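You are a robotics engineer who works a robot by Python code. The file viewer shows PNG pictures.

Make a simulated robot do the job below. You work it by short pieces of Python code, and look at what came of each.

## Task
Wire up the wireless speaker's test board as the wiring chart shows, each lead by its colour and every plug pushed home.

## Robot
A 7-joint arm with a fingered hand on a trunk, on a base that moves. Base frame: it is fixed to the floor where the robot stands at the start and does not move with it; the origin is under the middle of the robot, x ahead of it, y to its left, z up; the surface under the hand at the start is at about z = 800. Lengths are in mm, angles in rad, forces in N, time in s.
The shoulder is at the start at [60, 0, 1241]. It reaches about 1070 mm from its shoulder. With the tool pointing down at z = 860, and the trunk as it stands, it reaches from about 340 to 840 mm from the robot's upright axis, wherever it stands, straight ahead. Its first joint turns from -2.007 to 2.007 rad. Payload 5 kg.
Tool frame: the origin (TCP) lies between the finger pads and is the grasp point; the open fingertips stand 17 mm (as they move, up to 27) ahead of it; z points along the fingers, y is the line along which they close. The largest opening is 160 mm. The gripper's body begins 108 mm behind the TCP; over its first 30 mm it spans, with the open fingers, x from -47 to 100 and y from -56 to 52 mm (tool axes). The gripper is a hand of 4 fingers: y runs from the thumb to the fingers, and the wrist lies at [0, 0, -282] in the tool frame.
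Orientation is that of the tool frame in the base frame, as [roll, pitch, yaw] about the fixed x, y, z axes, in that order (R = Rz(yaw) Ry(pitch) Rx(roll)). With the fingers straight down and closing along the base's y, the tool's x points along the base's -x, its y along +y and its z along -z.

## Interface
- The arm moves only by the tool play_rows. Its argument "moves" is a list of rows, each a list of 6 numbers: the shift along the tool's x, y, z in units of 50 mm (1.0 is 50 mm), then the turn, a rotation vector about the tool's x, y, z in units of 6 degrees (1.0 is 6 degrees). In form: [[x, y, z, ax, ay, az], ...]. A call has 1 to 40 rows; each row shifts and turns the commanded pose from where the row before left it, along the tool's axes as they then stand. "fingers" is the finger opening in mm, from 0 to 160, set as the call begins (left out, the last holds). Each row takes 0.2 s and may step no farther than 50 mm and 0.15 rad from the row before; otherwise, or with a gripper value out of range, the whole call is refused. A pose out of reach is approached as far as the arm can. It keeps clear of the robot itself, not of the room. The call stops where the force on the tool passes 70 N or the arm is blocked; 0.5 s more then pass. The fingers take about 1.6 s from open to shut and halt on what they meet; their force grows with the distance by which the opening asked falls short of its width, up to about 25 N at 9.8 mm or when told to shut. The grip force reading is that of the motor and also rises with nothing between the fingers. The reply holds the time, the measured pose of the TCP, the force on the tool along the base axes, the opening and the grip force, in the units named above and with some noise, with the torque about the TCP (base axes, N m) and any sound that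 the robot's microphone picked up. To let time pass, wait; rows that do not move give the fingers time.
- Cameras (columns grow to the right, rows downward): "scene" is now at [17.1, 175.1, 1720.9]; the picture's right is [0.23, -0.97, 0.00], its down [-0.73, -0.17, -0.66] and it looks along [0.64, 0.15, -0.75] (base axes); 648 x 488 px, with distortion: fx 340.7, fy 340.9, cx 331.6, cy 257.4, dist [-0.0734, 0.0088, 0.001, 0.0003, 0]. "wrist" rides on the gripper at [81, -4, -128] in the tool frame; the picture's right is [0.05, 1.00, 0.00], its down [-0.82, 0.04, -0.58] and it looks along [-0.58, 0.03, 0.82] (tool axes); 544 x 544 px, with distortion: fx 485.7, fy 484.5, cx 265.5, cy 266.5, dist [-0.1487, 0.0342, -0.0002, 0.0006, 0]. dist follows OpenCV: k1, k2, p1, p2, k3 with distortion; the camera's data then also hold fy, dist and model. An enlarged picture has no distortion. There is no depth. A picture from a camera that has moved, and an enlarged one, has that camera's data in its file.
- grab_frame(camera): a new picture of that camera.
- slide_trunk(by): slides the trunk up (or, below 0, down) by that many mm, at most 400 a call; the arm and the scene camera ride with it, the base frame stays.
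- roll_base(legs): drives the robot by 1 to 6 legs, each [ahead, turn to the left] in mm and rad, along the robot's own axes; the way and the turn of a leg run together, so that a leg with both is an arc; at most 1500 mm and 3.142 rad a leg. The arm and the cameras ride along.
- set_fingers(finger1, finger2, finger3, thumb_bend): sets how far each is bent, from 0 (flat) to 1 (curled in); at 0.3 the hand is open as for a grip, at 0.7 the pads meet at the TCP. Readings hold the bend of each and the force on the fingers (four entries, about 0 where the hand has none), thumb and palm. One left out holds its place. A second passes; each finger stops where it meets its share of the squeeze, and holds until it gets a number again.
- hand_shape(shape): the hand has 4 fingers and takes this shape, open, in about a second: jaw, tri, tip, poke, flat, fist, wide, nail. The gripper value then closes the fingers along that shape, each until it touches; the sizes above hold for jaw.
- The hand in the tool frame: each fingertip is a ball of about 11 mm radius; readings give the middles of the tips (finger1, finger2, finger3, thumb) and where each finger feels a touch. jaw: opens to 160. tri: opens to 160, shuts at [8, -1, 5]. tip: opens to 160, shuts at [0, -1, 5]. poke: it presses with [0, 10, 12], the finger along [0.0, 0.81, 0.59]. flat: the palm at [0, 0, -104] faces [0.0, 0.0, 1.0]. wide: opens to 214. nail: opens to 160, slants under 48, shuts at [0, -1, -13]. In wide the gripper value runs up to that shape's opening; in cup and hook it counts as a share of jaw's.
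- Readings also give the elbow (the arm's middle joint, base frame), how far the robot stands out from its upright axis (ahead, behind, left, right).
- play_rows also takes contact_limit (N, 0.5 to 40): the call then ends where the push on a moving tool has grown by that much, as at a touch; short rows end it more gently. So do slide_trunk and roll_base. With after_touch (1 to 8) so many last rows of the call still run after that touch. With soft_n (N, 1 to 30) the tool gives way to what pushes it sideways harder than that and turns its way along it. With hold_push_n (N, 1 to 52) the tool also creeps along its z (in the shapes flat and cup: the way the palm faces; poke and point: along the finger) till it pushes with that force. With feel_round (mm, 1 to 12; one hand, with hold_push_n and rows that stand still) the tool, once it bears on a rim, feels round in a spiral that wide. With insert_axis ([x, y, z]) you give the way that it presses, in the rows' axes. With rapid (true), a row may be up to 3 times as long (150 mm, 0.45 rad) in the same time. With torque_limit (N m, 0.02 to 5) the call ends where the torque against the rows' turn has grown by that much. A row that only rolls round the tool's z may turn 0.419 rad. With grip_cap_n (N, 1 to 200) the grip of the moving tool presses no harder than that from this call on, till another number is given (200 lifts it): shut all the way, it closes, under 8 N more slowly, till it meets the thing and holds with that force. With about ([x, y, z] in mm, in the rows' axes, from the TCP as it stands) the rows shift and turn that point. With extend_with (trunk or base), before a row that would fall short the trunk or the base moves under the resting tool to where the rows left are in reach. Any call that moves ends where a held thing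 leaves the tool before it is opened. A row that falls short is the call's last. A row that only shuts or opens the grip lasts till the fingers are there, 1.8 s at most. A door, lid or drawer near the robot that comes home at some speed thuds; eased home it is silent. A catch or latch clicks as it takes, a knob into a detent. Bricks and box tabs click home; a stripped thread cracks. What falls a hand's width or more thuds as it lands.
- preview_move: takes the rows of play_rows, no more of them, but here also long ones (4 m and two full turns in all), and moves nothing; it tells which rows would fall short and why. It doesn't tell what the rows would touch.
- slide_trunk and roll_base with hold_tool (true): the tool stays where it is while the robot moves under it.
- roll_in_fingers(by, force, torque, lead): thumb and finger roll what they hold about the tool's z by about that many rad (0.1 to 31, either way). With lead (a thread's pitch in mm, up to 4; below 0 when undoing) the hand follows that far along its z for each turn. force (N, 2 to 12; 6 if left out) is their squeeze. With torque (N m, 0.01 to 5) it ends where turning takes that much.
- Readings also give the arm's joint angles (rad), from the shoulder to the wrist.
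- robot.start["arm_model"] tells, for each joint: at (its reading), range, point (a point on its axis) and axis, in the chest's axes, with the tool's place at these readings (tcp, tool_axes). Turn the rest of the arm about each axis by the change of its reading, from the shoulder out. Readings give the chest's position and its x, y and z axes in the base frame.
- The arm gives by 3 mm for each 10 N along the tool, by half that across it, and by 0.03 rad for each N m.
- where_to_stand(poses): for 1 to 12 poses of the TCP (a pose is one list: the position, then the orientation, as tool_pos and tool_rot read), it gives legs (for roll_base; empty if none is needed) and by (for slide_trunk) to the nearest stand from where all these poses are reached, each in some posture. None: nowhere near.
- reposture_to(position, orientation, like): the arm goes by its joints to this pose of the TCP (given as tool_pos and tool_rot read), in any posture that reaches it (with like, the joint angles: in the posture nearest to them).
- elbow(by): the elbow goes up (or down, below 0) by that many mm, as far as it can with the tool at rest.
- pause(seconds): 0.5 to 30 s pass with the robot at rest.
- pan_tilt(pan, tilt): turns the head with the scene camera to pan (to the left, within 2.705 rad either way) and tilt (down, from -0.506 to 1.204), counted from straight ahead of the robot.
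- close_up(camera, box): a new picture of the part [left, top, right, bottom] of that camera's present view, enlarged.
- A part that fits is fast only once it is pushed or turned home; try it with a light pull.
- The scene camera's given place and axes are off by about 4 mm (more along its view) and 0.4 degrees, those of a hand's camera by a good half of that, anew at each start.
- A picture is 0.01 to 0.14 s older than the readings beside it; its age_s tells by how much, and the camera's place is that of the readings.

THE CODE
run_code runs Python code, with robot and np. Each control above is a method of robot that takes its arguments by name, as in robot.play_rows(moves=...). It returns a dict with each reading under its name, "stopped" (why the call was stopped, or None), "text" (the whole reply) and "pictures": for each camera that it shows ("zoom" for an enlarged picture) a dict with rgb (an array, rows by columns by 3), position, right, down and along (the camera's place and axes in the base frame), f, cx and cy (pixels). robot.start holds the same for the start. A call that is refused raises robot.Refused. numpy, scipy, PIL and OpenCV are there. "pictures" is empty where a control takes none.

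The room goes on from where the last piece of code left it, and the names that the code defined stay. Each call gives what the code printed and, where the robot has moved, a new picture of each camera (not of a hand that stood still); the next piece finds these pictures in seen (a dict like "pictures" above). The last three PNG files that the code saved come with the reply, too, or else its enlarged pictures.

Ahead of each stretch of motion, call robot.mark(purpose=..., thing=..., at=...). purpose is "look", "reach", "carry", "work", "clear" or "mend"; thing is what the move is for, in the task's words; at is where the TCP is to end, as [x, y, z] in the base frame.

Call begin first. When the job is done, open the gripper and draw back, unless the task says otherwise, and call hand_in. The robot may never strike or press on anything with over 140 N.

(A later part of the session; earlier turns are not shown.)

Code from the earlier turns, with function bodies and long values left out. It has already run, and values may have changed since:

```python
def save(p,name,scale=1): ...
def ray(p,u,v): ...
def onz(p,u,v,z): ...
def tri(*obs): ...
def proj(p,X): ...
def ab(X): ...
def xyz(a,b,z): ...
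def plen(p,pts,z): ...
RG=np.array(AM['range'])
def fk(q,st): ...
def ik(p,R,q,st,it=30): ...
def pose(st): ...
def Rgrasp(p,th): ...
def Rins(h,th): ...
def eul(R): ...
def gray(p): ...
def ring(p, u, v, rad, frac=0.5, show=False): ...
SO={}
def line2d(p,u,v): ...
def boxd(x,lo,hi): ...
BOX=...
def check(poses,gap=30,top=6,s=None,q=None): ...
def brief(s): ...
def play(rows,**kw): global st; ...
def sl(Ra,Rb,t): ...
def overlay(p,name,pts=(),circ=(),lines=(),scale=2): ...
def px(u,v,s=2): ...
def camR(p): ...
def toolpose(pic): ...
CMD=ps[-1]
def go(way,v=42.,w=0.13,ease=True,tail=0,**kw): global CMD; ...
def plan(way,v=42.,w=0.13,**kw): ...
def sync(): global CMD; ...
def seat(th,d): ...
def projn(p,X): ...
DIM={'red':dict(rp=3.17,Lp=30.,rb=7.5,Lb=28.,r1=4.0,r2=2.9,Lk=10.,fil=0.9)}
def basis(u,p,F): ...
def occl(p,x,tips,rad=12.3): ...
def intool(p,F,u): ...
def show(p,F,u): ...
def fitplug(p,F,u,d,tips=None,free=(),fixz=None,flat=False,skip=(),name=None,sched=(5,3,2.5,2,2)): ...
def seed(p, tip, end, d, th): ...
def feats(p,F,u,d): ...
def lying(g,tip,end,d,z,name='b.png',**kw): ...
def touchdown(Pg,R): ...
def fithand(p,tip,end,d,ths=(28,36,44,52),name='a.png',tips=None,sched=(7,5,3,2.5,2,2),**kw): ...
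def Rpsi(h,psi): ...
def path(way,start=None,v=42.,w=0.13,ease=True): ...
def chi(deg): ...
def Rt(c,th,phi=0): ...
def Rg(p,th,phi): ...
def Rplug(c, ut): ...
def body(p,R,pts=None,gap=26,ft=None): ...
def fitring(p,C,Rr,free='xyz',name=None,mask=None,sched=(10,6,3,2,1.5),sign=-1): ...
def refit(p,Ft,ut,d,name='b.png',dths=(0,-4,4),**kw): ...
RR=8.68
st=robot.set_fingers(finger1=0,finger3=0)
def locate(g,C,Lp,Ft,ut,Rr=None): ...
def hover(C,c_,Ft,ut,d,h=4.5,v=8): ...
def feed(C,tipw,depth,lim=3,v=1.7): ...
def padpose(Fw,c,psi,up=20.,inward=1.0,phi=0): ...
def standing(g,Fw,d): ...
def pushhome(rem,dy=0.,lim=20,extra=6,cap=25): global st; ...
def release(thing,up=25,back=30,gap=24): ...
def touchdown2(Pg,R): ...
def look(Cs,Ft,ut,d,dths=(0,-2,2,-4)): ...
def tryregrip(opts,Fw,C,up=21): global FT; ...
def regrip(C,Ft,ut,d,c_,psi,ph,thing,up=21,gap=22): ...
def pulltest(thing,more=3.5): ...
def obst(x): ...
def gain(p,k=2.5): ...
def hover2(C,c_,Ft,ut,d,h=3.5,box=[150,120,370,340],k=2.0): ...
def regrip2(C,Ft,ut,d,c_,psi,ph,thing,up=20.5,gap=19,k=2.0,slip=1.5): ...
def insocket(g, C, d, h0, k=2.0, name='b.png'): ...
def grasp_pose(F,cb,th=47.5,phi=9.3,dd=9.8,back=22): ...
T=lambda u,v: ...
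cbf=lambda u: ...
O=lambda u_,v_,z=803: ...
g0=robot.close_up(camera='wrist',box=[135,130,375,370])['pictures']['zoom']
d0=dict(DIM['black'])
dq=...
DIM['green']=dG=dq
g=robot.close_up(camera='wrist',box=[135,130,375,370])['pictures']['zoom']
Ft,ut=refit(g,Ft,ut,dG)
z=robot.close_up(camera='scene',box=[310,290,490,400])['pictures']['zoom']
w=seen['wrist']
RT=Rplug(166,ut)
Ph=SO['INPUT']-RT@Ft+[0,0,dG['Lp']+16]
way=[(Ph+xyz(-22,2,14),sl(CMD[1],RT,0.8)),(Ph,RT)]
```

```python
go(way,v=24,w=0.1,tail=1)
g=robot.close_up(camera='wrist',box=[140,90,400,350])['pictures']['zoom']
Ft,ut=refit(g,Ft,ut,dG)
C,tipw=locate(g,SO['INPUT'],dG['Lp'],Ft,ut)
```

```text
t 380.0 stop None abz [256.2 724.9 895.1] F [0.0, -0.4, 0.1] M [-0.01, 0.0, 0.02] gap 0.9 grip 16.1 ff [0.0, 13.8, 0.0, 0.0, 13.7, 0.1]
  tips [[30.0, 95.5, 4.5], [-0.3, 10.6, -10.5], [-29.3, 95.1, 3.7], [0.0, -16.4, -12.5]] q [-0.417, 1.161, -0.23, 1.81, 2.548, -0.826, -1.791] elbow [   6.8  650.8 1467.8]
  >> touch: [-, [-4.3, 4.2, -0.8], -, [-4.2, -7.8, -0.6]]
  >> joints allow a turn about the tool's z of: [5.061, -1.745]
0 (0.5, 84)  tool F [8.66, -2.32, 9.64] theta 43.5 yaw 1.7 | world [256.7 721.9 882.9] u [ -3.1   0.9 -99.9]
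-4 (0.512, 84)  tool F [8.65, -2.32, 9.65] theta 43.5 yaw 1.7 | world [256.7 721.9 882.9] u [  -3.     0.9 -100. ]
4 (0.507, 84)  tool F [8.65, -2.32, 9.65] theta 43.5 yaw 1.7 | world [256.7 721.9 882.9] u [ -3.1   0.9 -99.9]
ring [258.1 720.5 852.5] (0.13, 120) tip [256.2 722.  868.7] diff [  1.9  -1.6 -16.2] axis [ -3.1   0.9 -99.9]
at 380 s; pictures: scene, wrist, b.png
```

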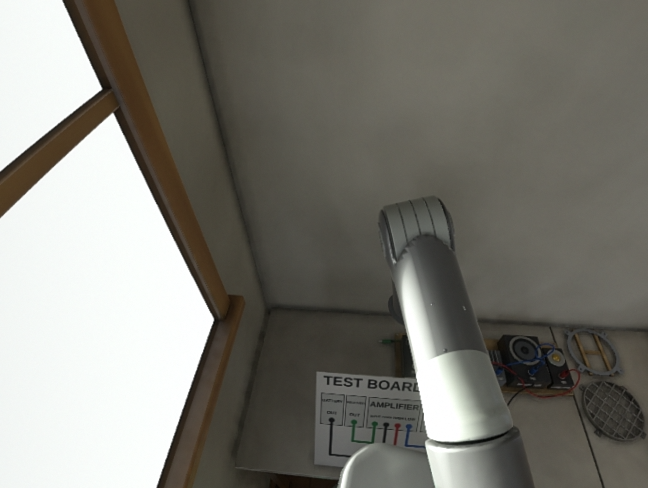

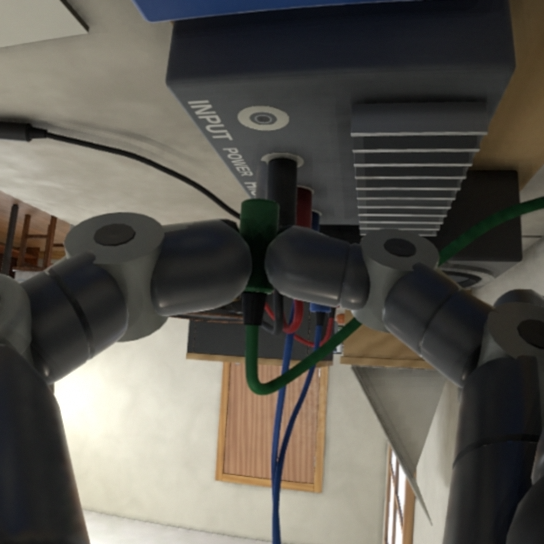

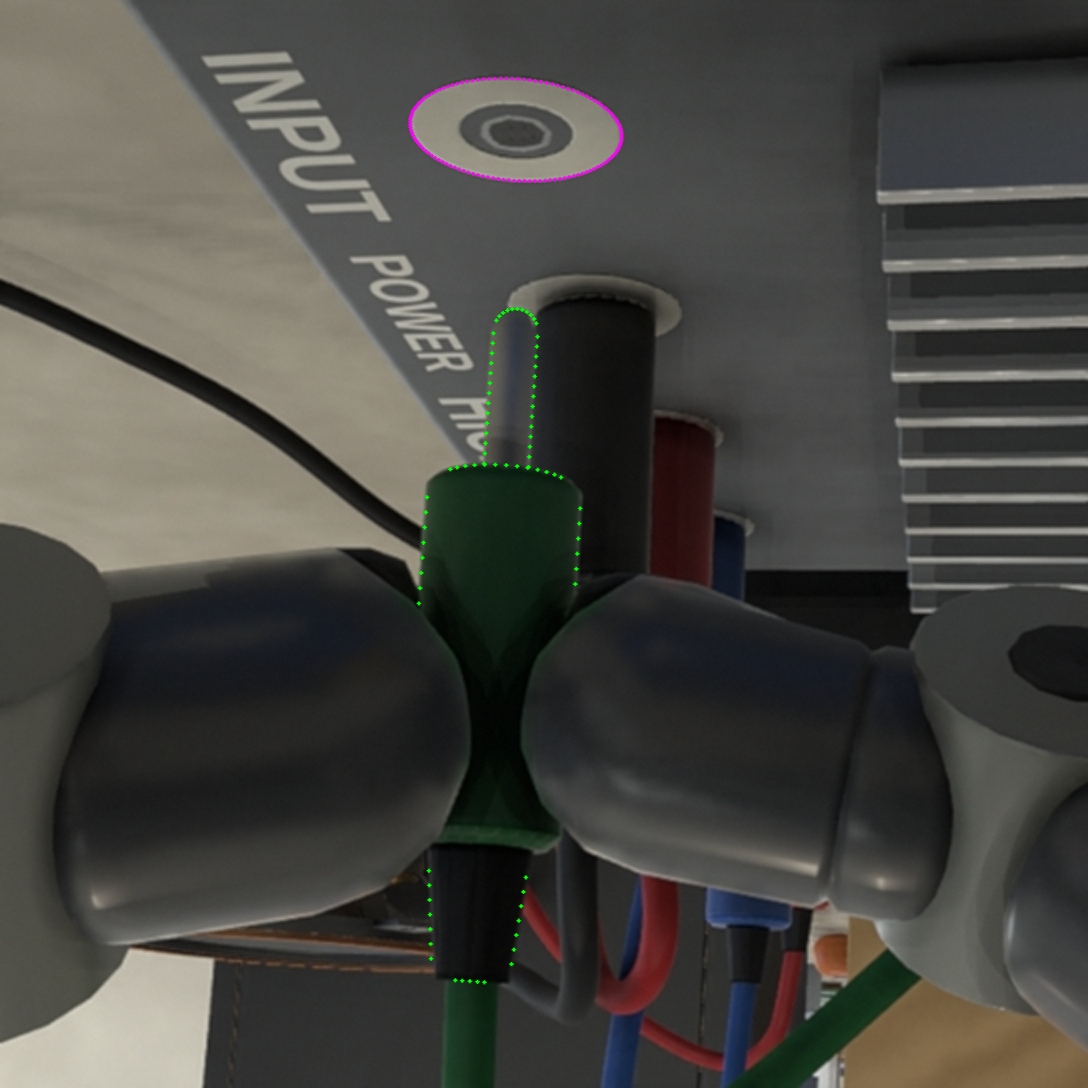

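```python
z=robot.close_up(camera='scene',box=[350,305,440,375])['pictures']['zoom'];save(gain(z,1.6),'a.png',1.5)
print(RG)
```

```text
[[-2.   2. ]
 [-0.3  2.7]
 [-2.6  2.6]
 [ 0.   2.6]
 [-2.9  2.9]
 [-2.9  2.9]
 [-3.   3. ]]
at 380 s; pictures: a.png
```

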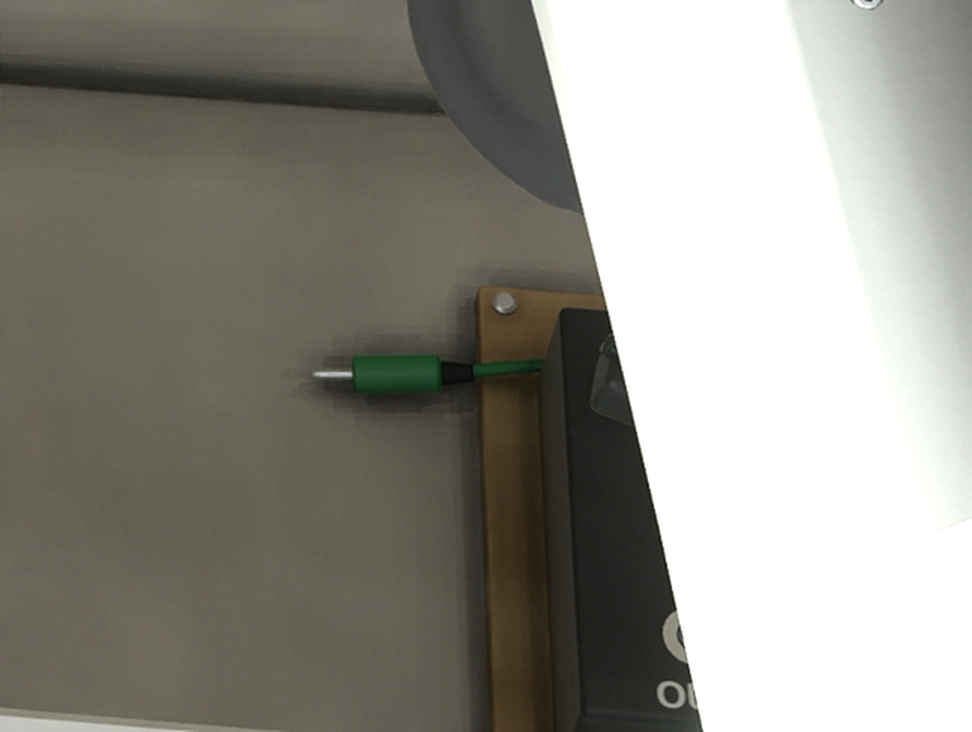

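```python
g,Ft,ut,C,tipw=hover2(C,166,Ft,ut,dG,box=[150,110,380,340],k=1.6)
```

```text
t 381.1 stop None abz [259.8 724.4 883.9] F [0.1, 0.4, 0.2] M [0.0, -0.01, 0.0] gap 0.9 grip 16.2 ff [0.0, 13.7, 0.0, 0.1, 13.9, 0.1]
  tips [[30.0, 95.5, 4.5], [-0.3, 10.6, -10.5], [-29.3, 95.1, 3.7], [0.0, -16.4, -12.5]] q [-0.407, 1.208, -0.211, 1.766, 2.541, -0.874, -1.745] elbow [   6.6  659.6 1450. ]
  >> touch: [-, [-3.5, 5.2, -0.4], -, [-4.4, -7.7, -0.6]]
  >> joints allow a turn about the tool's z of: [4.887, -1.745]
0 (0.451, 84)  tool F [8.61, -2.43, 9.75] theta 42.7 yaw 1.4 | world [259.2 720.3 871.6] u [  -1.3   -0.3 -100. ]
-2 (0.488, 80)  tool F [9.3, -2.41, 9.13] theta 38.3 yaw 1.2 | world [258.3 720.6 871.5] u [ -9.    1.2 -99.6]
2 (0.458, 84)  tool F [8.62, -2.43, 9.73] theta 42.8 yaw 1.4 | world [259.2 720.3 871.6] u [  -1.3   -0.3 -100. ]
ring [258.1 719.8 853.6] (0.15, 120) tip [259.  720.3 857.4] diff [-0.9 -0.5 -3.8] axis [  -1.3   -0.3 -100. ]
at 381 s; pictures: scene, wrist, b.png
```

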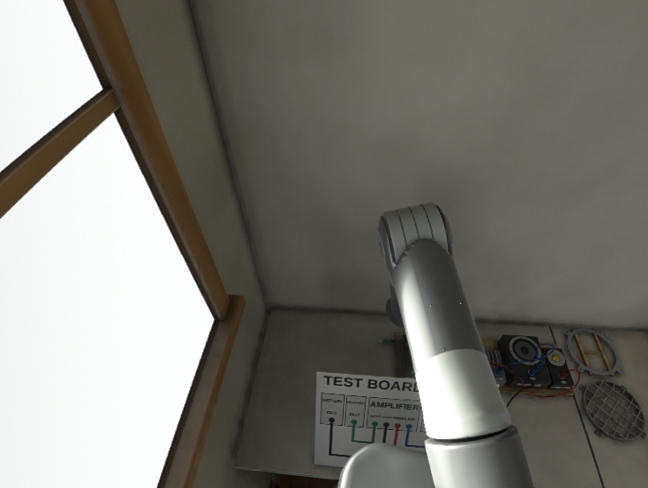

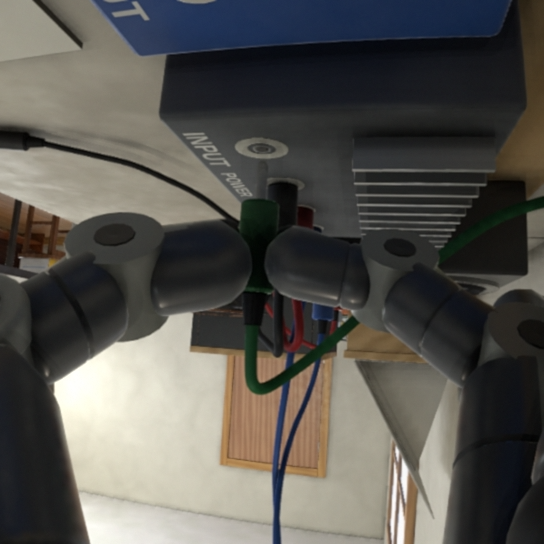

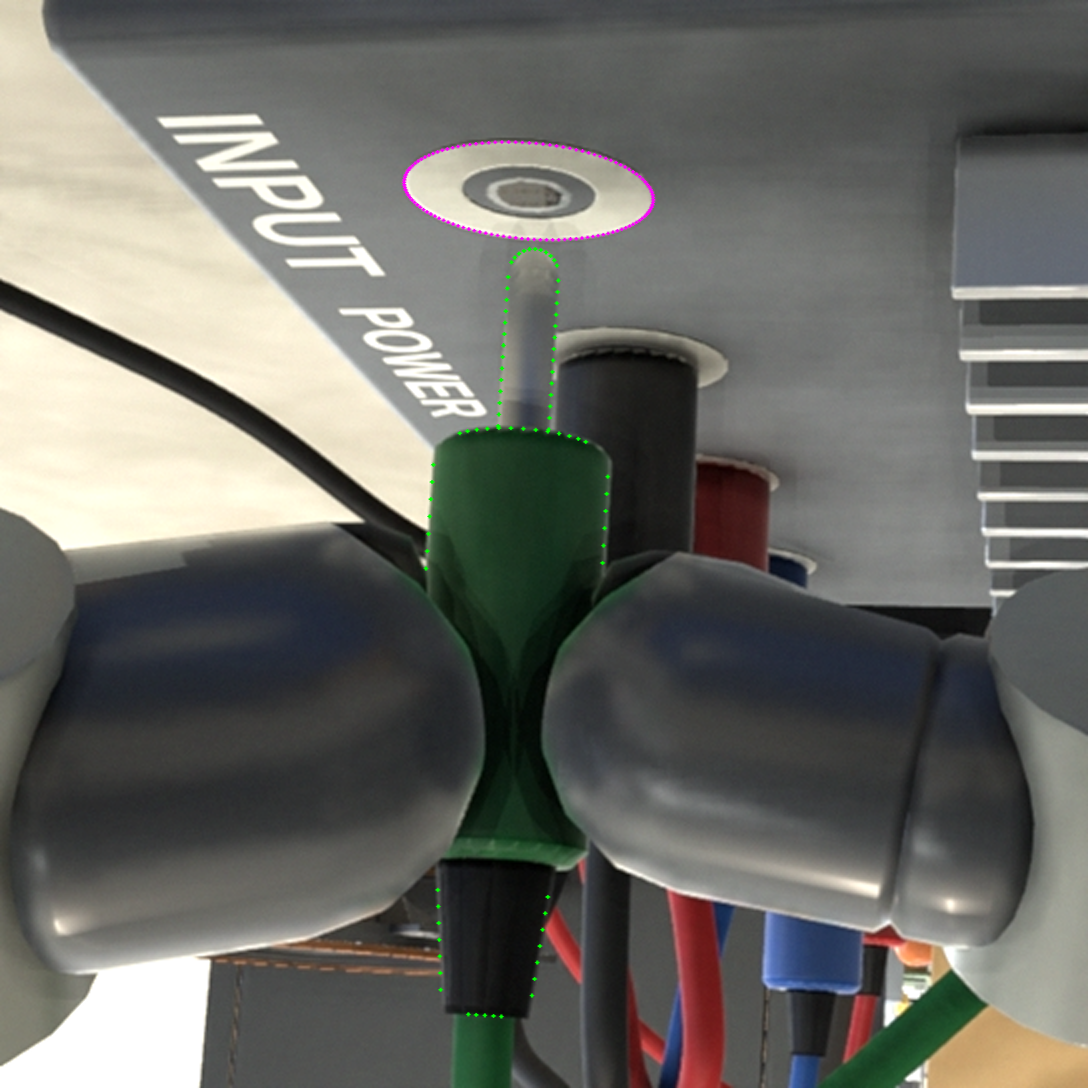

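```python
robot.mark(purpose='work',thing='green lead, plug into AMP INPUT',at=(CMD[0]+[0,0,-14]).tolist())
g=feed(C,tipw,3.0,lim=3,v=1.5)
if not st['stopped']:
    go([(CMD[0]+[0,0,-9],CMD[1])],v=1.4,ease=False,contact_limit=7.5)
    sync()
g=robot.close_up(camera='wrist',box=[150,110,380,340])['pictures']['zoom'];save(gain(g,1.6),'b.png',2)
pc,Rc=toolpose(g);print('front above ring if no slip',ab(pc+Rc@Ft-C))
```

```text
t 382.4 stop None abz [257.8 723.7 877.3] F [1.7, 0.5, 1.6] M [0.01, -0.04, 0.02] gap 0.7 grip 16.3 ff [0.0, 14.4, 0.1, 0.0, 13.7, 0.0]
  tips [[30.0, 95.5, 4.5], [-0.8, 11.2, -10.5], [-29.3, 95.1, 3.7], [0.0, -16.4, -12.5]] q [-0.407, 1.223, -0.208, 1.756, 2.539, -0.873, -1.738] elbow [   7.4  662.  1442.9]
  >> touch: [-, [-4.4, 4.1, -1.1], -, [-3.9, -8.3, -0.9]]
  >> joints allow a turn about the tool's z of: [4.887, -1.745]
went [-0.8 -0.5 -6.9] depth 3.1
t 384.1 stop None abz [257.1 722.6 871.4] F [-1.1, -0.7, 8.0] M [-0.04, 0.02, 0.01] gap 0.9 grip 16.5 ff [0.0, 16.0, 0.0, 0.0, 16.4, 0.1]
  tips [[30.0, 95.5, 4.5], [-0.8, 11.2, -10.5], [-29.3, 95.1, 3.7], [0.0, -16.4, -12.5]] q [-0.405, 1.239, -0.206, 1.744, 2.538, -0.871, -1.733] elbow [  12.8  664.3 1439.1]
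  >> touch: [-, [-4.5, 3.9, -1.3], -, [-3.8, -8.3, -1.1]]
  >> joints allow a turn about the tool's z of: [4.887, -1.745]
front above ring if no slip [0.2 0.1 4.7]
at 384 s; pictures: scene, wrist, a.png, b.png
```

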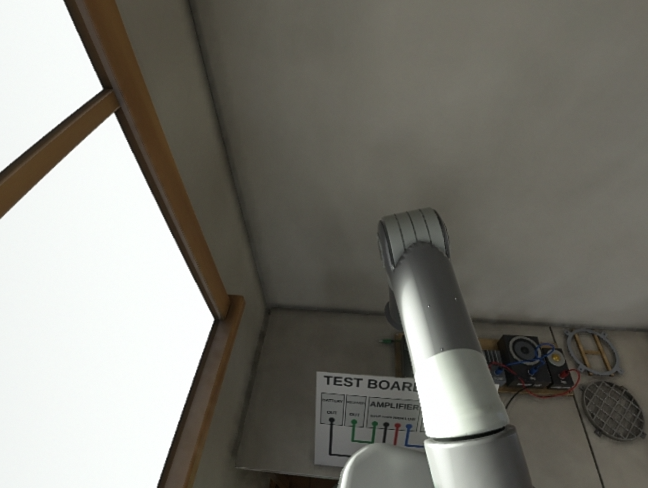

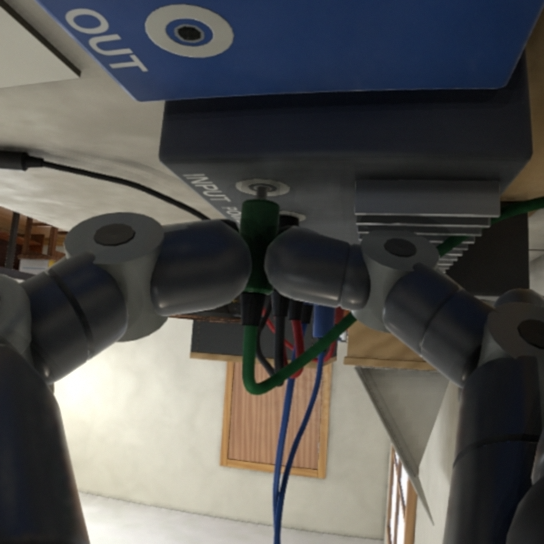

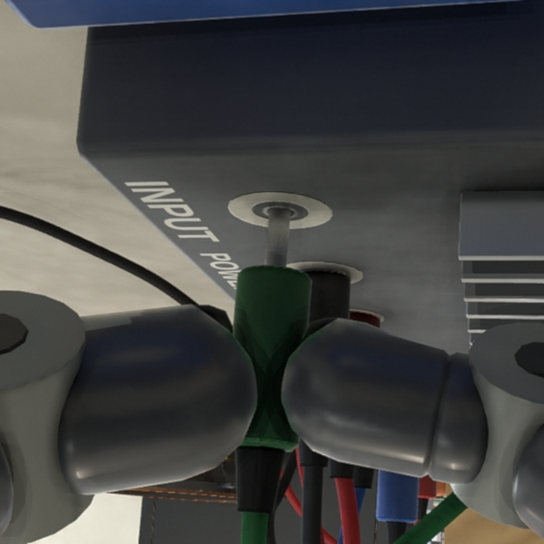

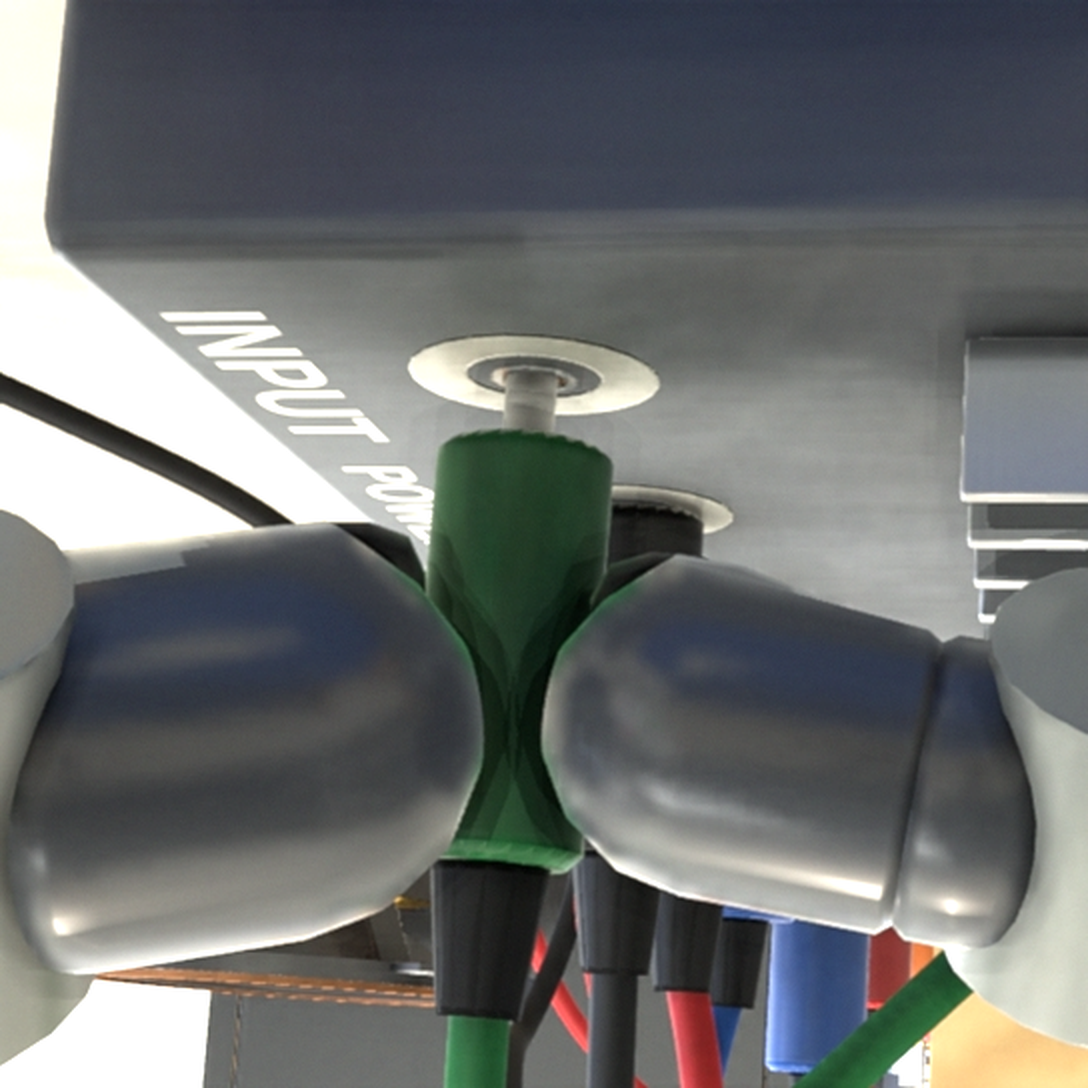

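```python
P0=CMD[0].copy()
go([(CMD[0]+[0,0,-13],CMD[1])],v=1.6,ease=False,contact_limit=12,fingers=0,grip_cap_n=20)
print('went',ab(pose(st)[0]-P0))
g1=robot.close_up(camera='wrist',box=[150,110,380,340])['pictures']['zoom'];save(gain(g1,1.6),'b.png',2)
```

```text
t 386.2 stop stopped in row 8: the force on the tool changed by as much as was asked; the commanded pose now lies on the row's line, as far along as the tool got abz [257.2 723.8 864.7] F [0.3, -0.5, 4.5] M [0.09, -0.07, -0.02] gap 0.0 grip 20.2 ff [0.1, 22.2, 0.1, 0.1, 18.0, 0.0]
  tips [[30.5, 93.6, 5.4], [-0.8, 11.2, -10.5], [-29.3, 95.1, 3.7], [0.0, -16.4, -12.5]] q [-0.403, 1.255, -0.202, 1.731, 2.532, -0.871, -1.721] elbow [   9.3  667.  1431.1]
  >> touch: [-, [-2.7, 7.2, -3.1], -, [-4.0, -8.3, -0.2]]
  >> joints allow a turn about the tool's z of: [4.887, -1.745]
  >> heard: snap
  >> stopped in row 8: the force on the tool changed by as much as was asked; the commanded pose now lies on the row's line, as far along as the tool got
went [-0.7  0.9 -6.5]
at 386 s; pictures: scene, wrist, b.png
```

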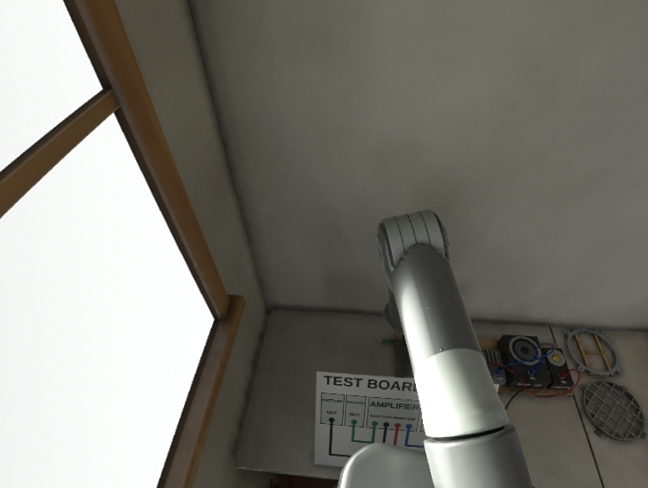

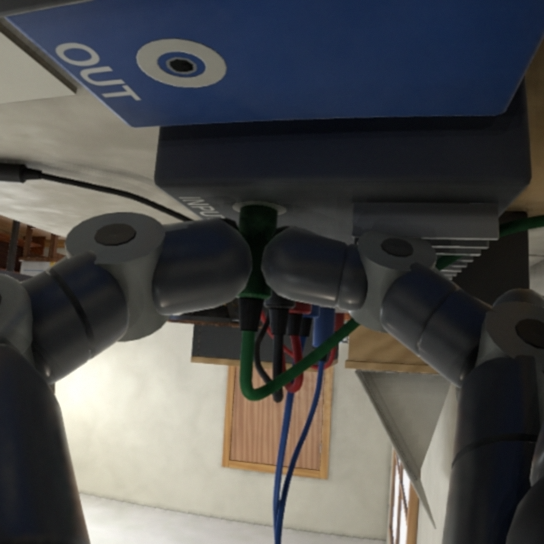

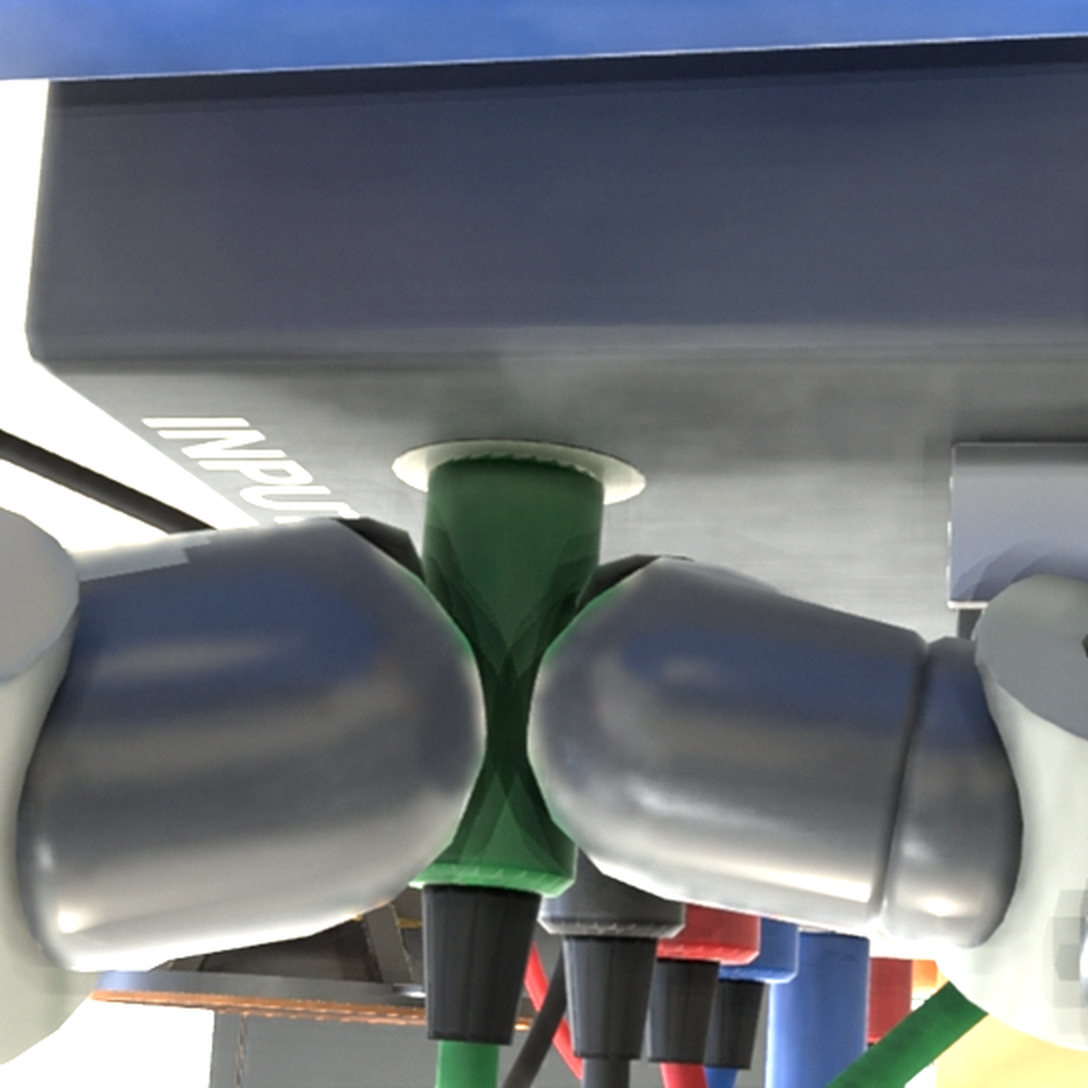

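```python
g1=robot.close_up(camera='wrist',box=[210,170,310,240])['pictures']['zoom']
sync()
pulltest('green lead, plug in AMP INPUT')
g2=robot.close_up(camera='wrist',box=[210,170,310,240])['pictures']['zoom']
save(gain(g1,1.8),'a.png',1.5);save(gain(g2,1.8),'b.png',1.5)
```

```text
t 387.3 stop None abz [257.4 723.1 869.3] F [1.8, 1.1, -4.7] M [-0.01, -0.02, -0.01] gap 0.0 grip 19.8 ff [0.0, 17.3, 0.0, 0.0, 16.3, 0.1]
  tips [[30.5, 93.6, 5.4], [-0.9, 10.2, -10.5], [-29.3, 95.1, 3.7], [0.0, -16.4, -12.5]] q [-0.401, 1.243, -0.201, 1.742, 2.531, -0.873, -1.723] elbow [  11.1  665.5 1436.5]
  >> mean force: [1.14, 1.42, -5.68]
  >> touch: [-, [-3.9, 4.2, -1.3], -, [-5.3, -8.7, -1.8]]
  >> joints allow a turn about the tool's z of: [4.887, -1.745]
at 387 s; pictures: scene, wrist, a.png, b.png
```

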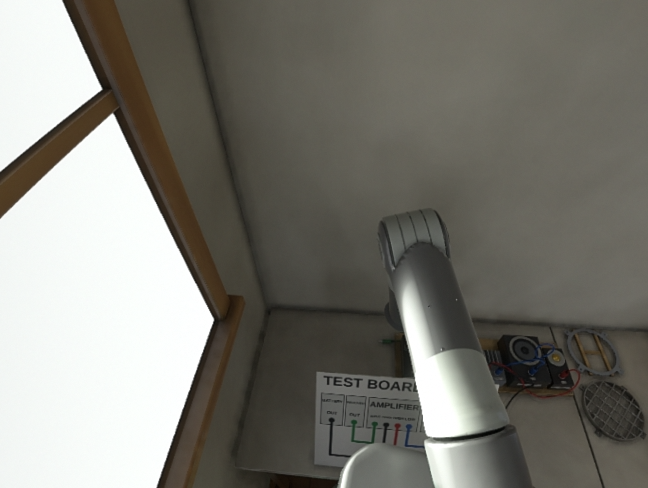

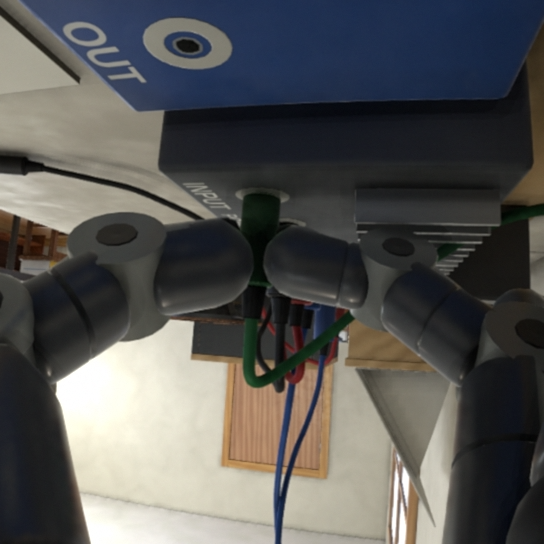

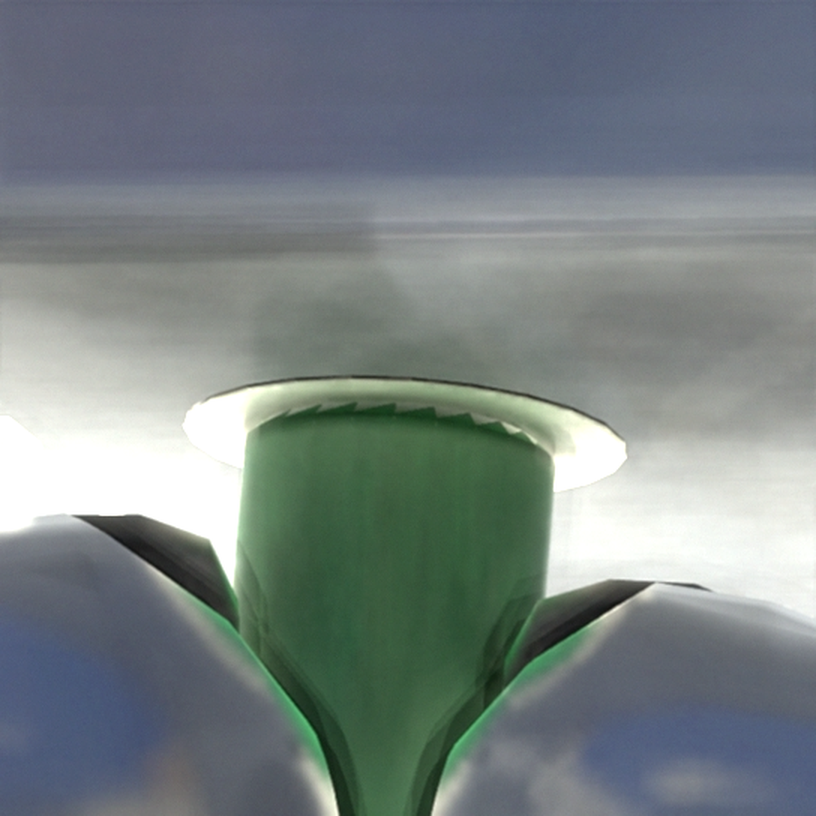

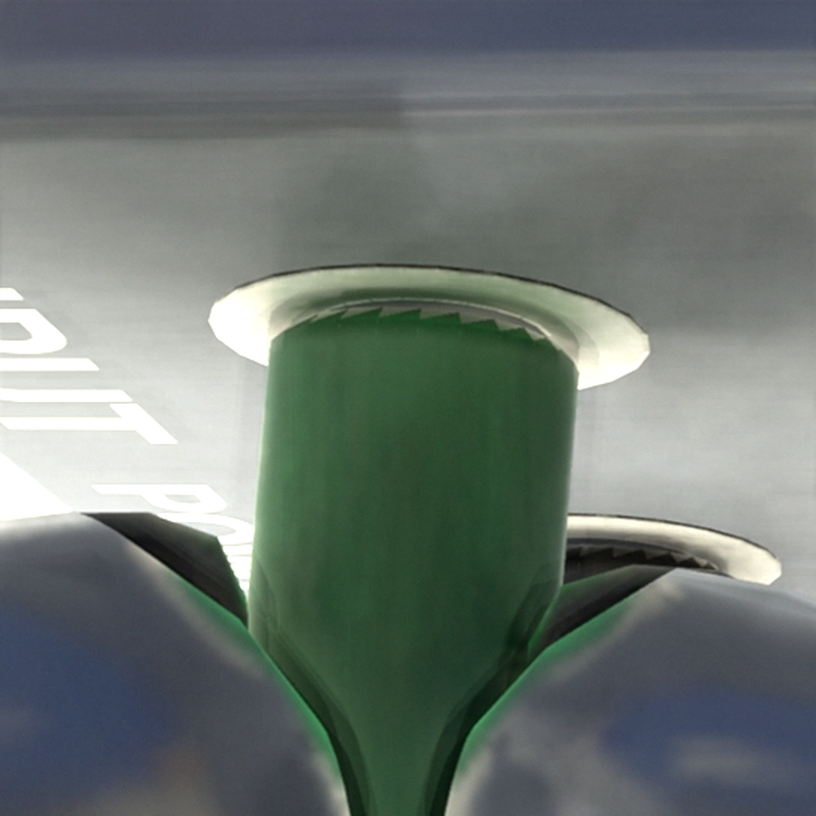

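```python
robot.mark(purpose='clear',thing='green lead, plug in AMP INPUT',at=(CMD[0]-CMD[1][:,2]*30+[0,0,25]).tolist())
play([[0]*6],fingers=22)
g3=robot.close_up(camera='wrist',box=[210,160,310,230])['pictures']['zoom'];save(gain(g3,1.8),'b.png',1.5)
```

```text
t 389.2 stop None abz [257.4 723.1 869.2] F [-0.2, -0.6, -0.5] M [-0.02, -0.05, 0.0] gap 22.8 grip 0.0 ff [0.0, 0.0, 0.0, 0.0, 0.0, 0.0]
  tips [[30.2, 121.7, -11.9], [-0.9, 21.8, -11.9], [-29.7, 123.8, -14.1], [0.5, -23.8, -14.2]] q [-0.401, 1.244, -0.201, 1.74, 2.531, -0.874, -1.723] elbow [  11.1  665.5 1436.5]
  >> mean force: [0.08, 0.07, -0.13]
  >> joints allow a turn about the tool's z of: [4.887, -1.745]
at 389 s; pictures: scene, wrist, b.png
```

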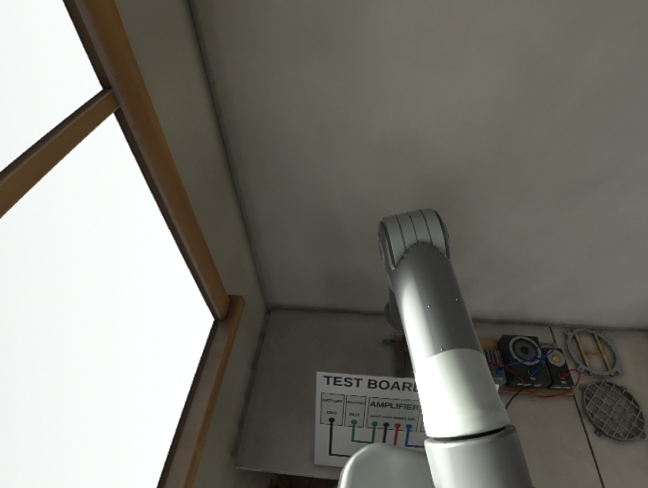

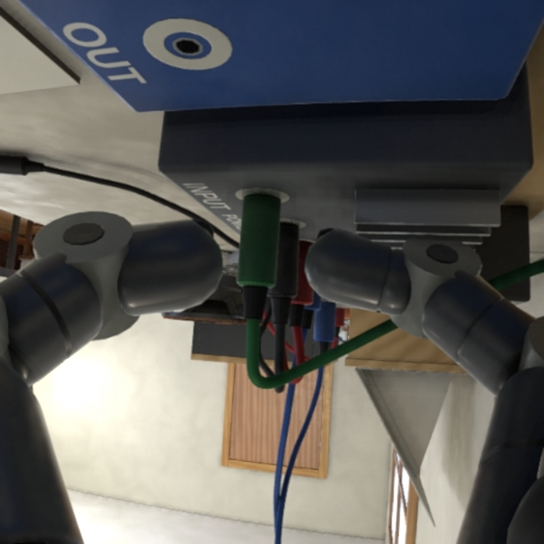

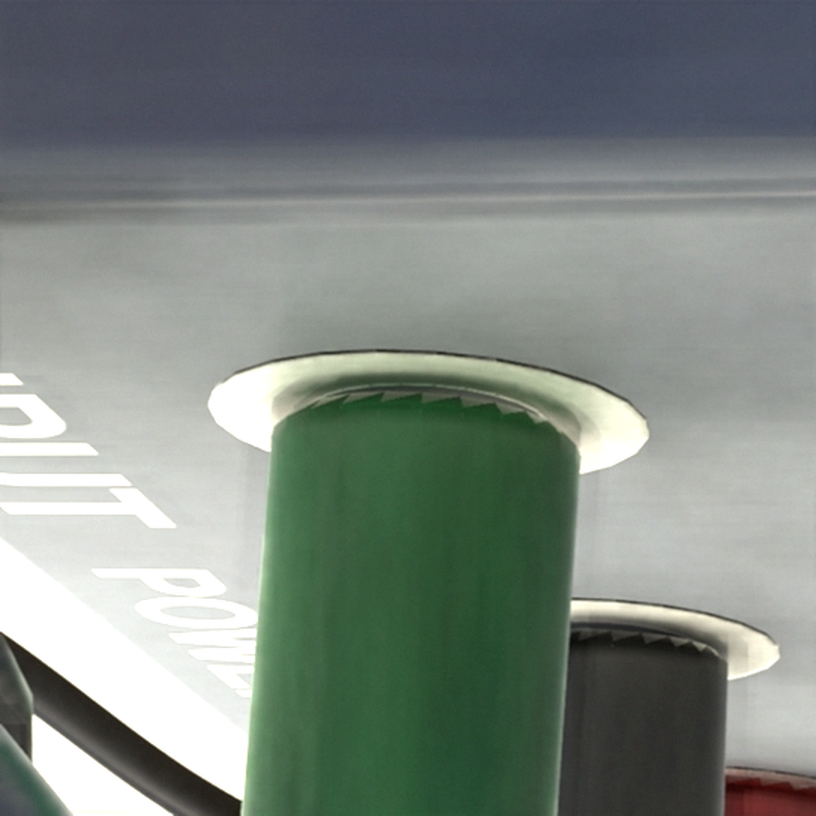

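```python
robot.mark(purpose='work',thing='green lead, press plug in AMP INPUT home',at=(CMD[0]+[0,0,-3]).tolist())
sync();play([[0]*6],fingers=0,grip_cap_n=20)
sync();go([(CMD[0]+[0,0,-8],CMD[1])],v=1.6,ease=False,contact_limit=12)
g1=robot.close_up(camera='wrist',box=[210,165,310,235])['pictures']['zoom'];save(gain(g1,1.8),'a.png',1.5)
```

```text
t 390.9 stop None abz [257.2 723.4 869.4] F [0.4, 0.3, 1.0] M [0.03, 0.03, 0.02] gap 0.6 grip 19.7 ff [0.0, 17.5, 0.1, 0.0, 17.0, 0.0]
  tips [[30.5, 110.6, -4.2], [0.4, 10.5, -12.1], [-30.9, 114.1, -6.1], [-0.2, -16.3, -13.5]] q [-0.401, 1.243, -0.201, 1.74, 2.532, -0.876, -1.723] elbow [  11.1  665.5 1436.5]
  >> mean force: [0.06, 0.24, 0.6]
  >> touch: [-, [-5.4, 3.6, -1.4], -, [-3.5, -7.7, -1.0]]
  >> joints allow a turn about the tool's z of: [4.887, -1.745]
t 393.0 stop stopped in row 6: the force on the tool changed by as much as was asked; the commanded pose now lies on the row's line, as far along as the tool got abz [257.8 723.1 866.4] F [1.0, 0.9, -0.2] M [0.02, -0.02, -0.02] gap 0.0 grip 19.8 ff [0.0, 17.7, 0.0, 0.0, 16.8, 0.0]
  tips [[30.4, 101.1, 2.8], [0.1, 10.1, -10.3], [-30.2, 98.9, 2.6], [-0.2, -16.3, -13.5]] q [-0.4, 1.246, -0.197, 1.737, 2.529, -0.876, -1.719] elbow [   8.7  663.2 1437.9]
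  >> touch: [-, [-4.2, 3.3, -0.5], -, [-4.7, -8.2, -1.1]]
  >> joints allow a turn about the tool's z of: [4.887, -1.745]
  >> stopped in row 6: the force on the tool changed by as much as was asked; the commanded pose now lies on the row's line, as far along as the tool got
at 393 s; pictures: scene, wrist, a.png
```

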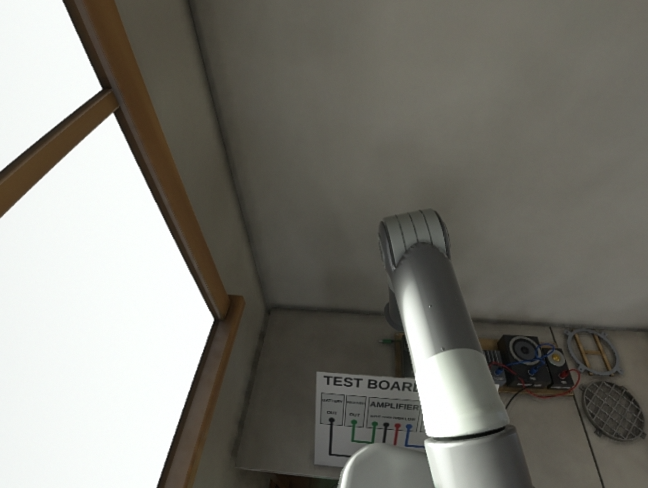

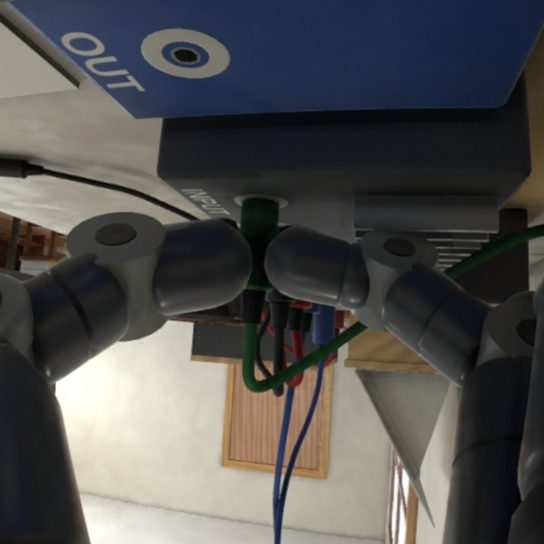

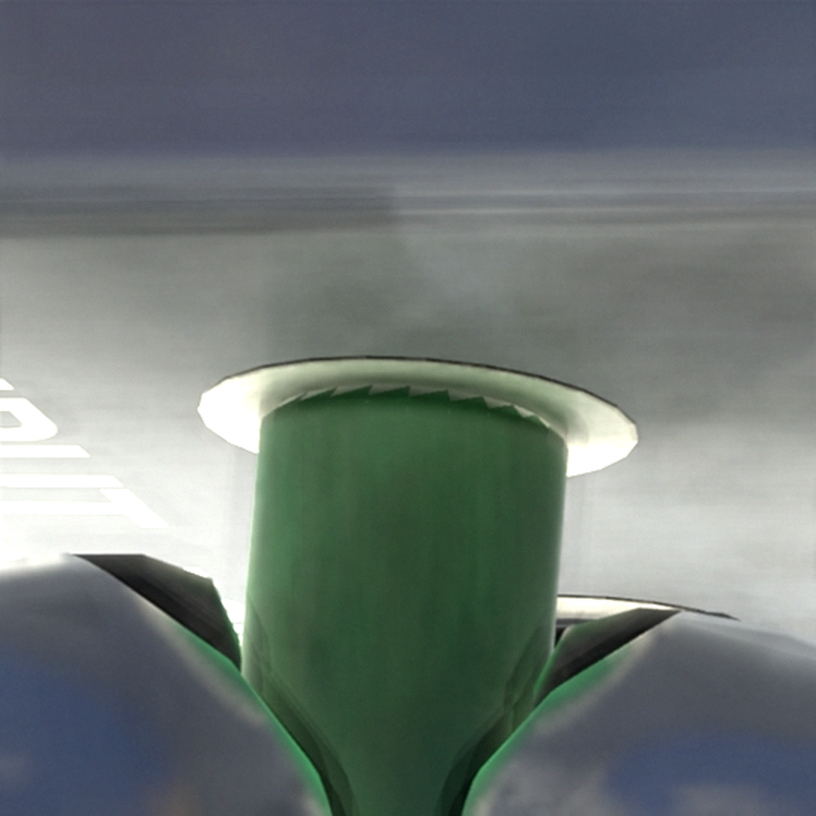

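```python
release('green lead, plug in AMP INPUT',gap=22)
BOX['greenI']=((250,712,850),(268,732,925))
BOX['bat']=((84,697,800),(153,838,859.5));BOX['rec']=((160,697,800),(224,794,842.5))
z=robot.close_up(camera='scene',box=[350,305,440,375])['pictures']['zoom'];save(gain(z,1.6),'a.png',2)
```

```text
t 394.7 stop None abz [257.7 722.7 868.1] F [-0.5, -0.2, -0.6] M [0.02, -0.02, 0.01] gap 22.1 grip 0.0 ff [0.0, 0.0, 0.0, 0.1, 0.0, 0.0]
  tips [[30.7, 121.0, -12.0], [0.8, 22.2, -11.1], [-30.3, 122.8, -13.1], [0.2, -24.3, -13.9]] q [-0.398, 1.244, -0.199, 1.74, 2.527, -0.874, -1.719] elbow [  11.8  664.9 1434.1]
  >> mean force: [0.05, 0.46, -0.58]
  >> joints allow a turn about the tool's z of: [4.887, -1.745]
t 396.1 stop None abz [236.1 730.3 913.8] F [0.3, -0.3, -0.5] M [0.02, 0.01, -0.01] gap 22.1 grip 0.1 ff [0.0, 0.0, 0.1, 0.1, 0.0, 0.0]
  tips [[30.5, 123.6, -14.4], [0.8, 22.2, -11.1], [-30.3, 122.8, -13.1], [0.2, -24.3, -13.9]] q [-0.41, 1.133, -0.168, 1.791, 2.567, -0.953, -1.724] elbow [   8.8  650.4 1480.3]
  >> joints allow a turn about the tool's z of: [4.887, -2.443]
at 396 s; pictures: scene, wrist, a.png
```

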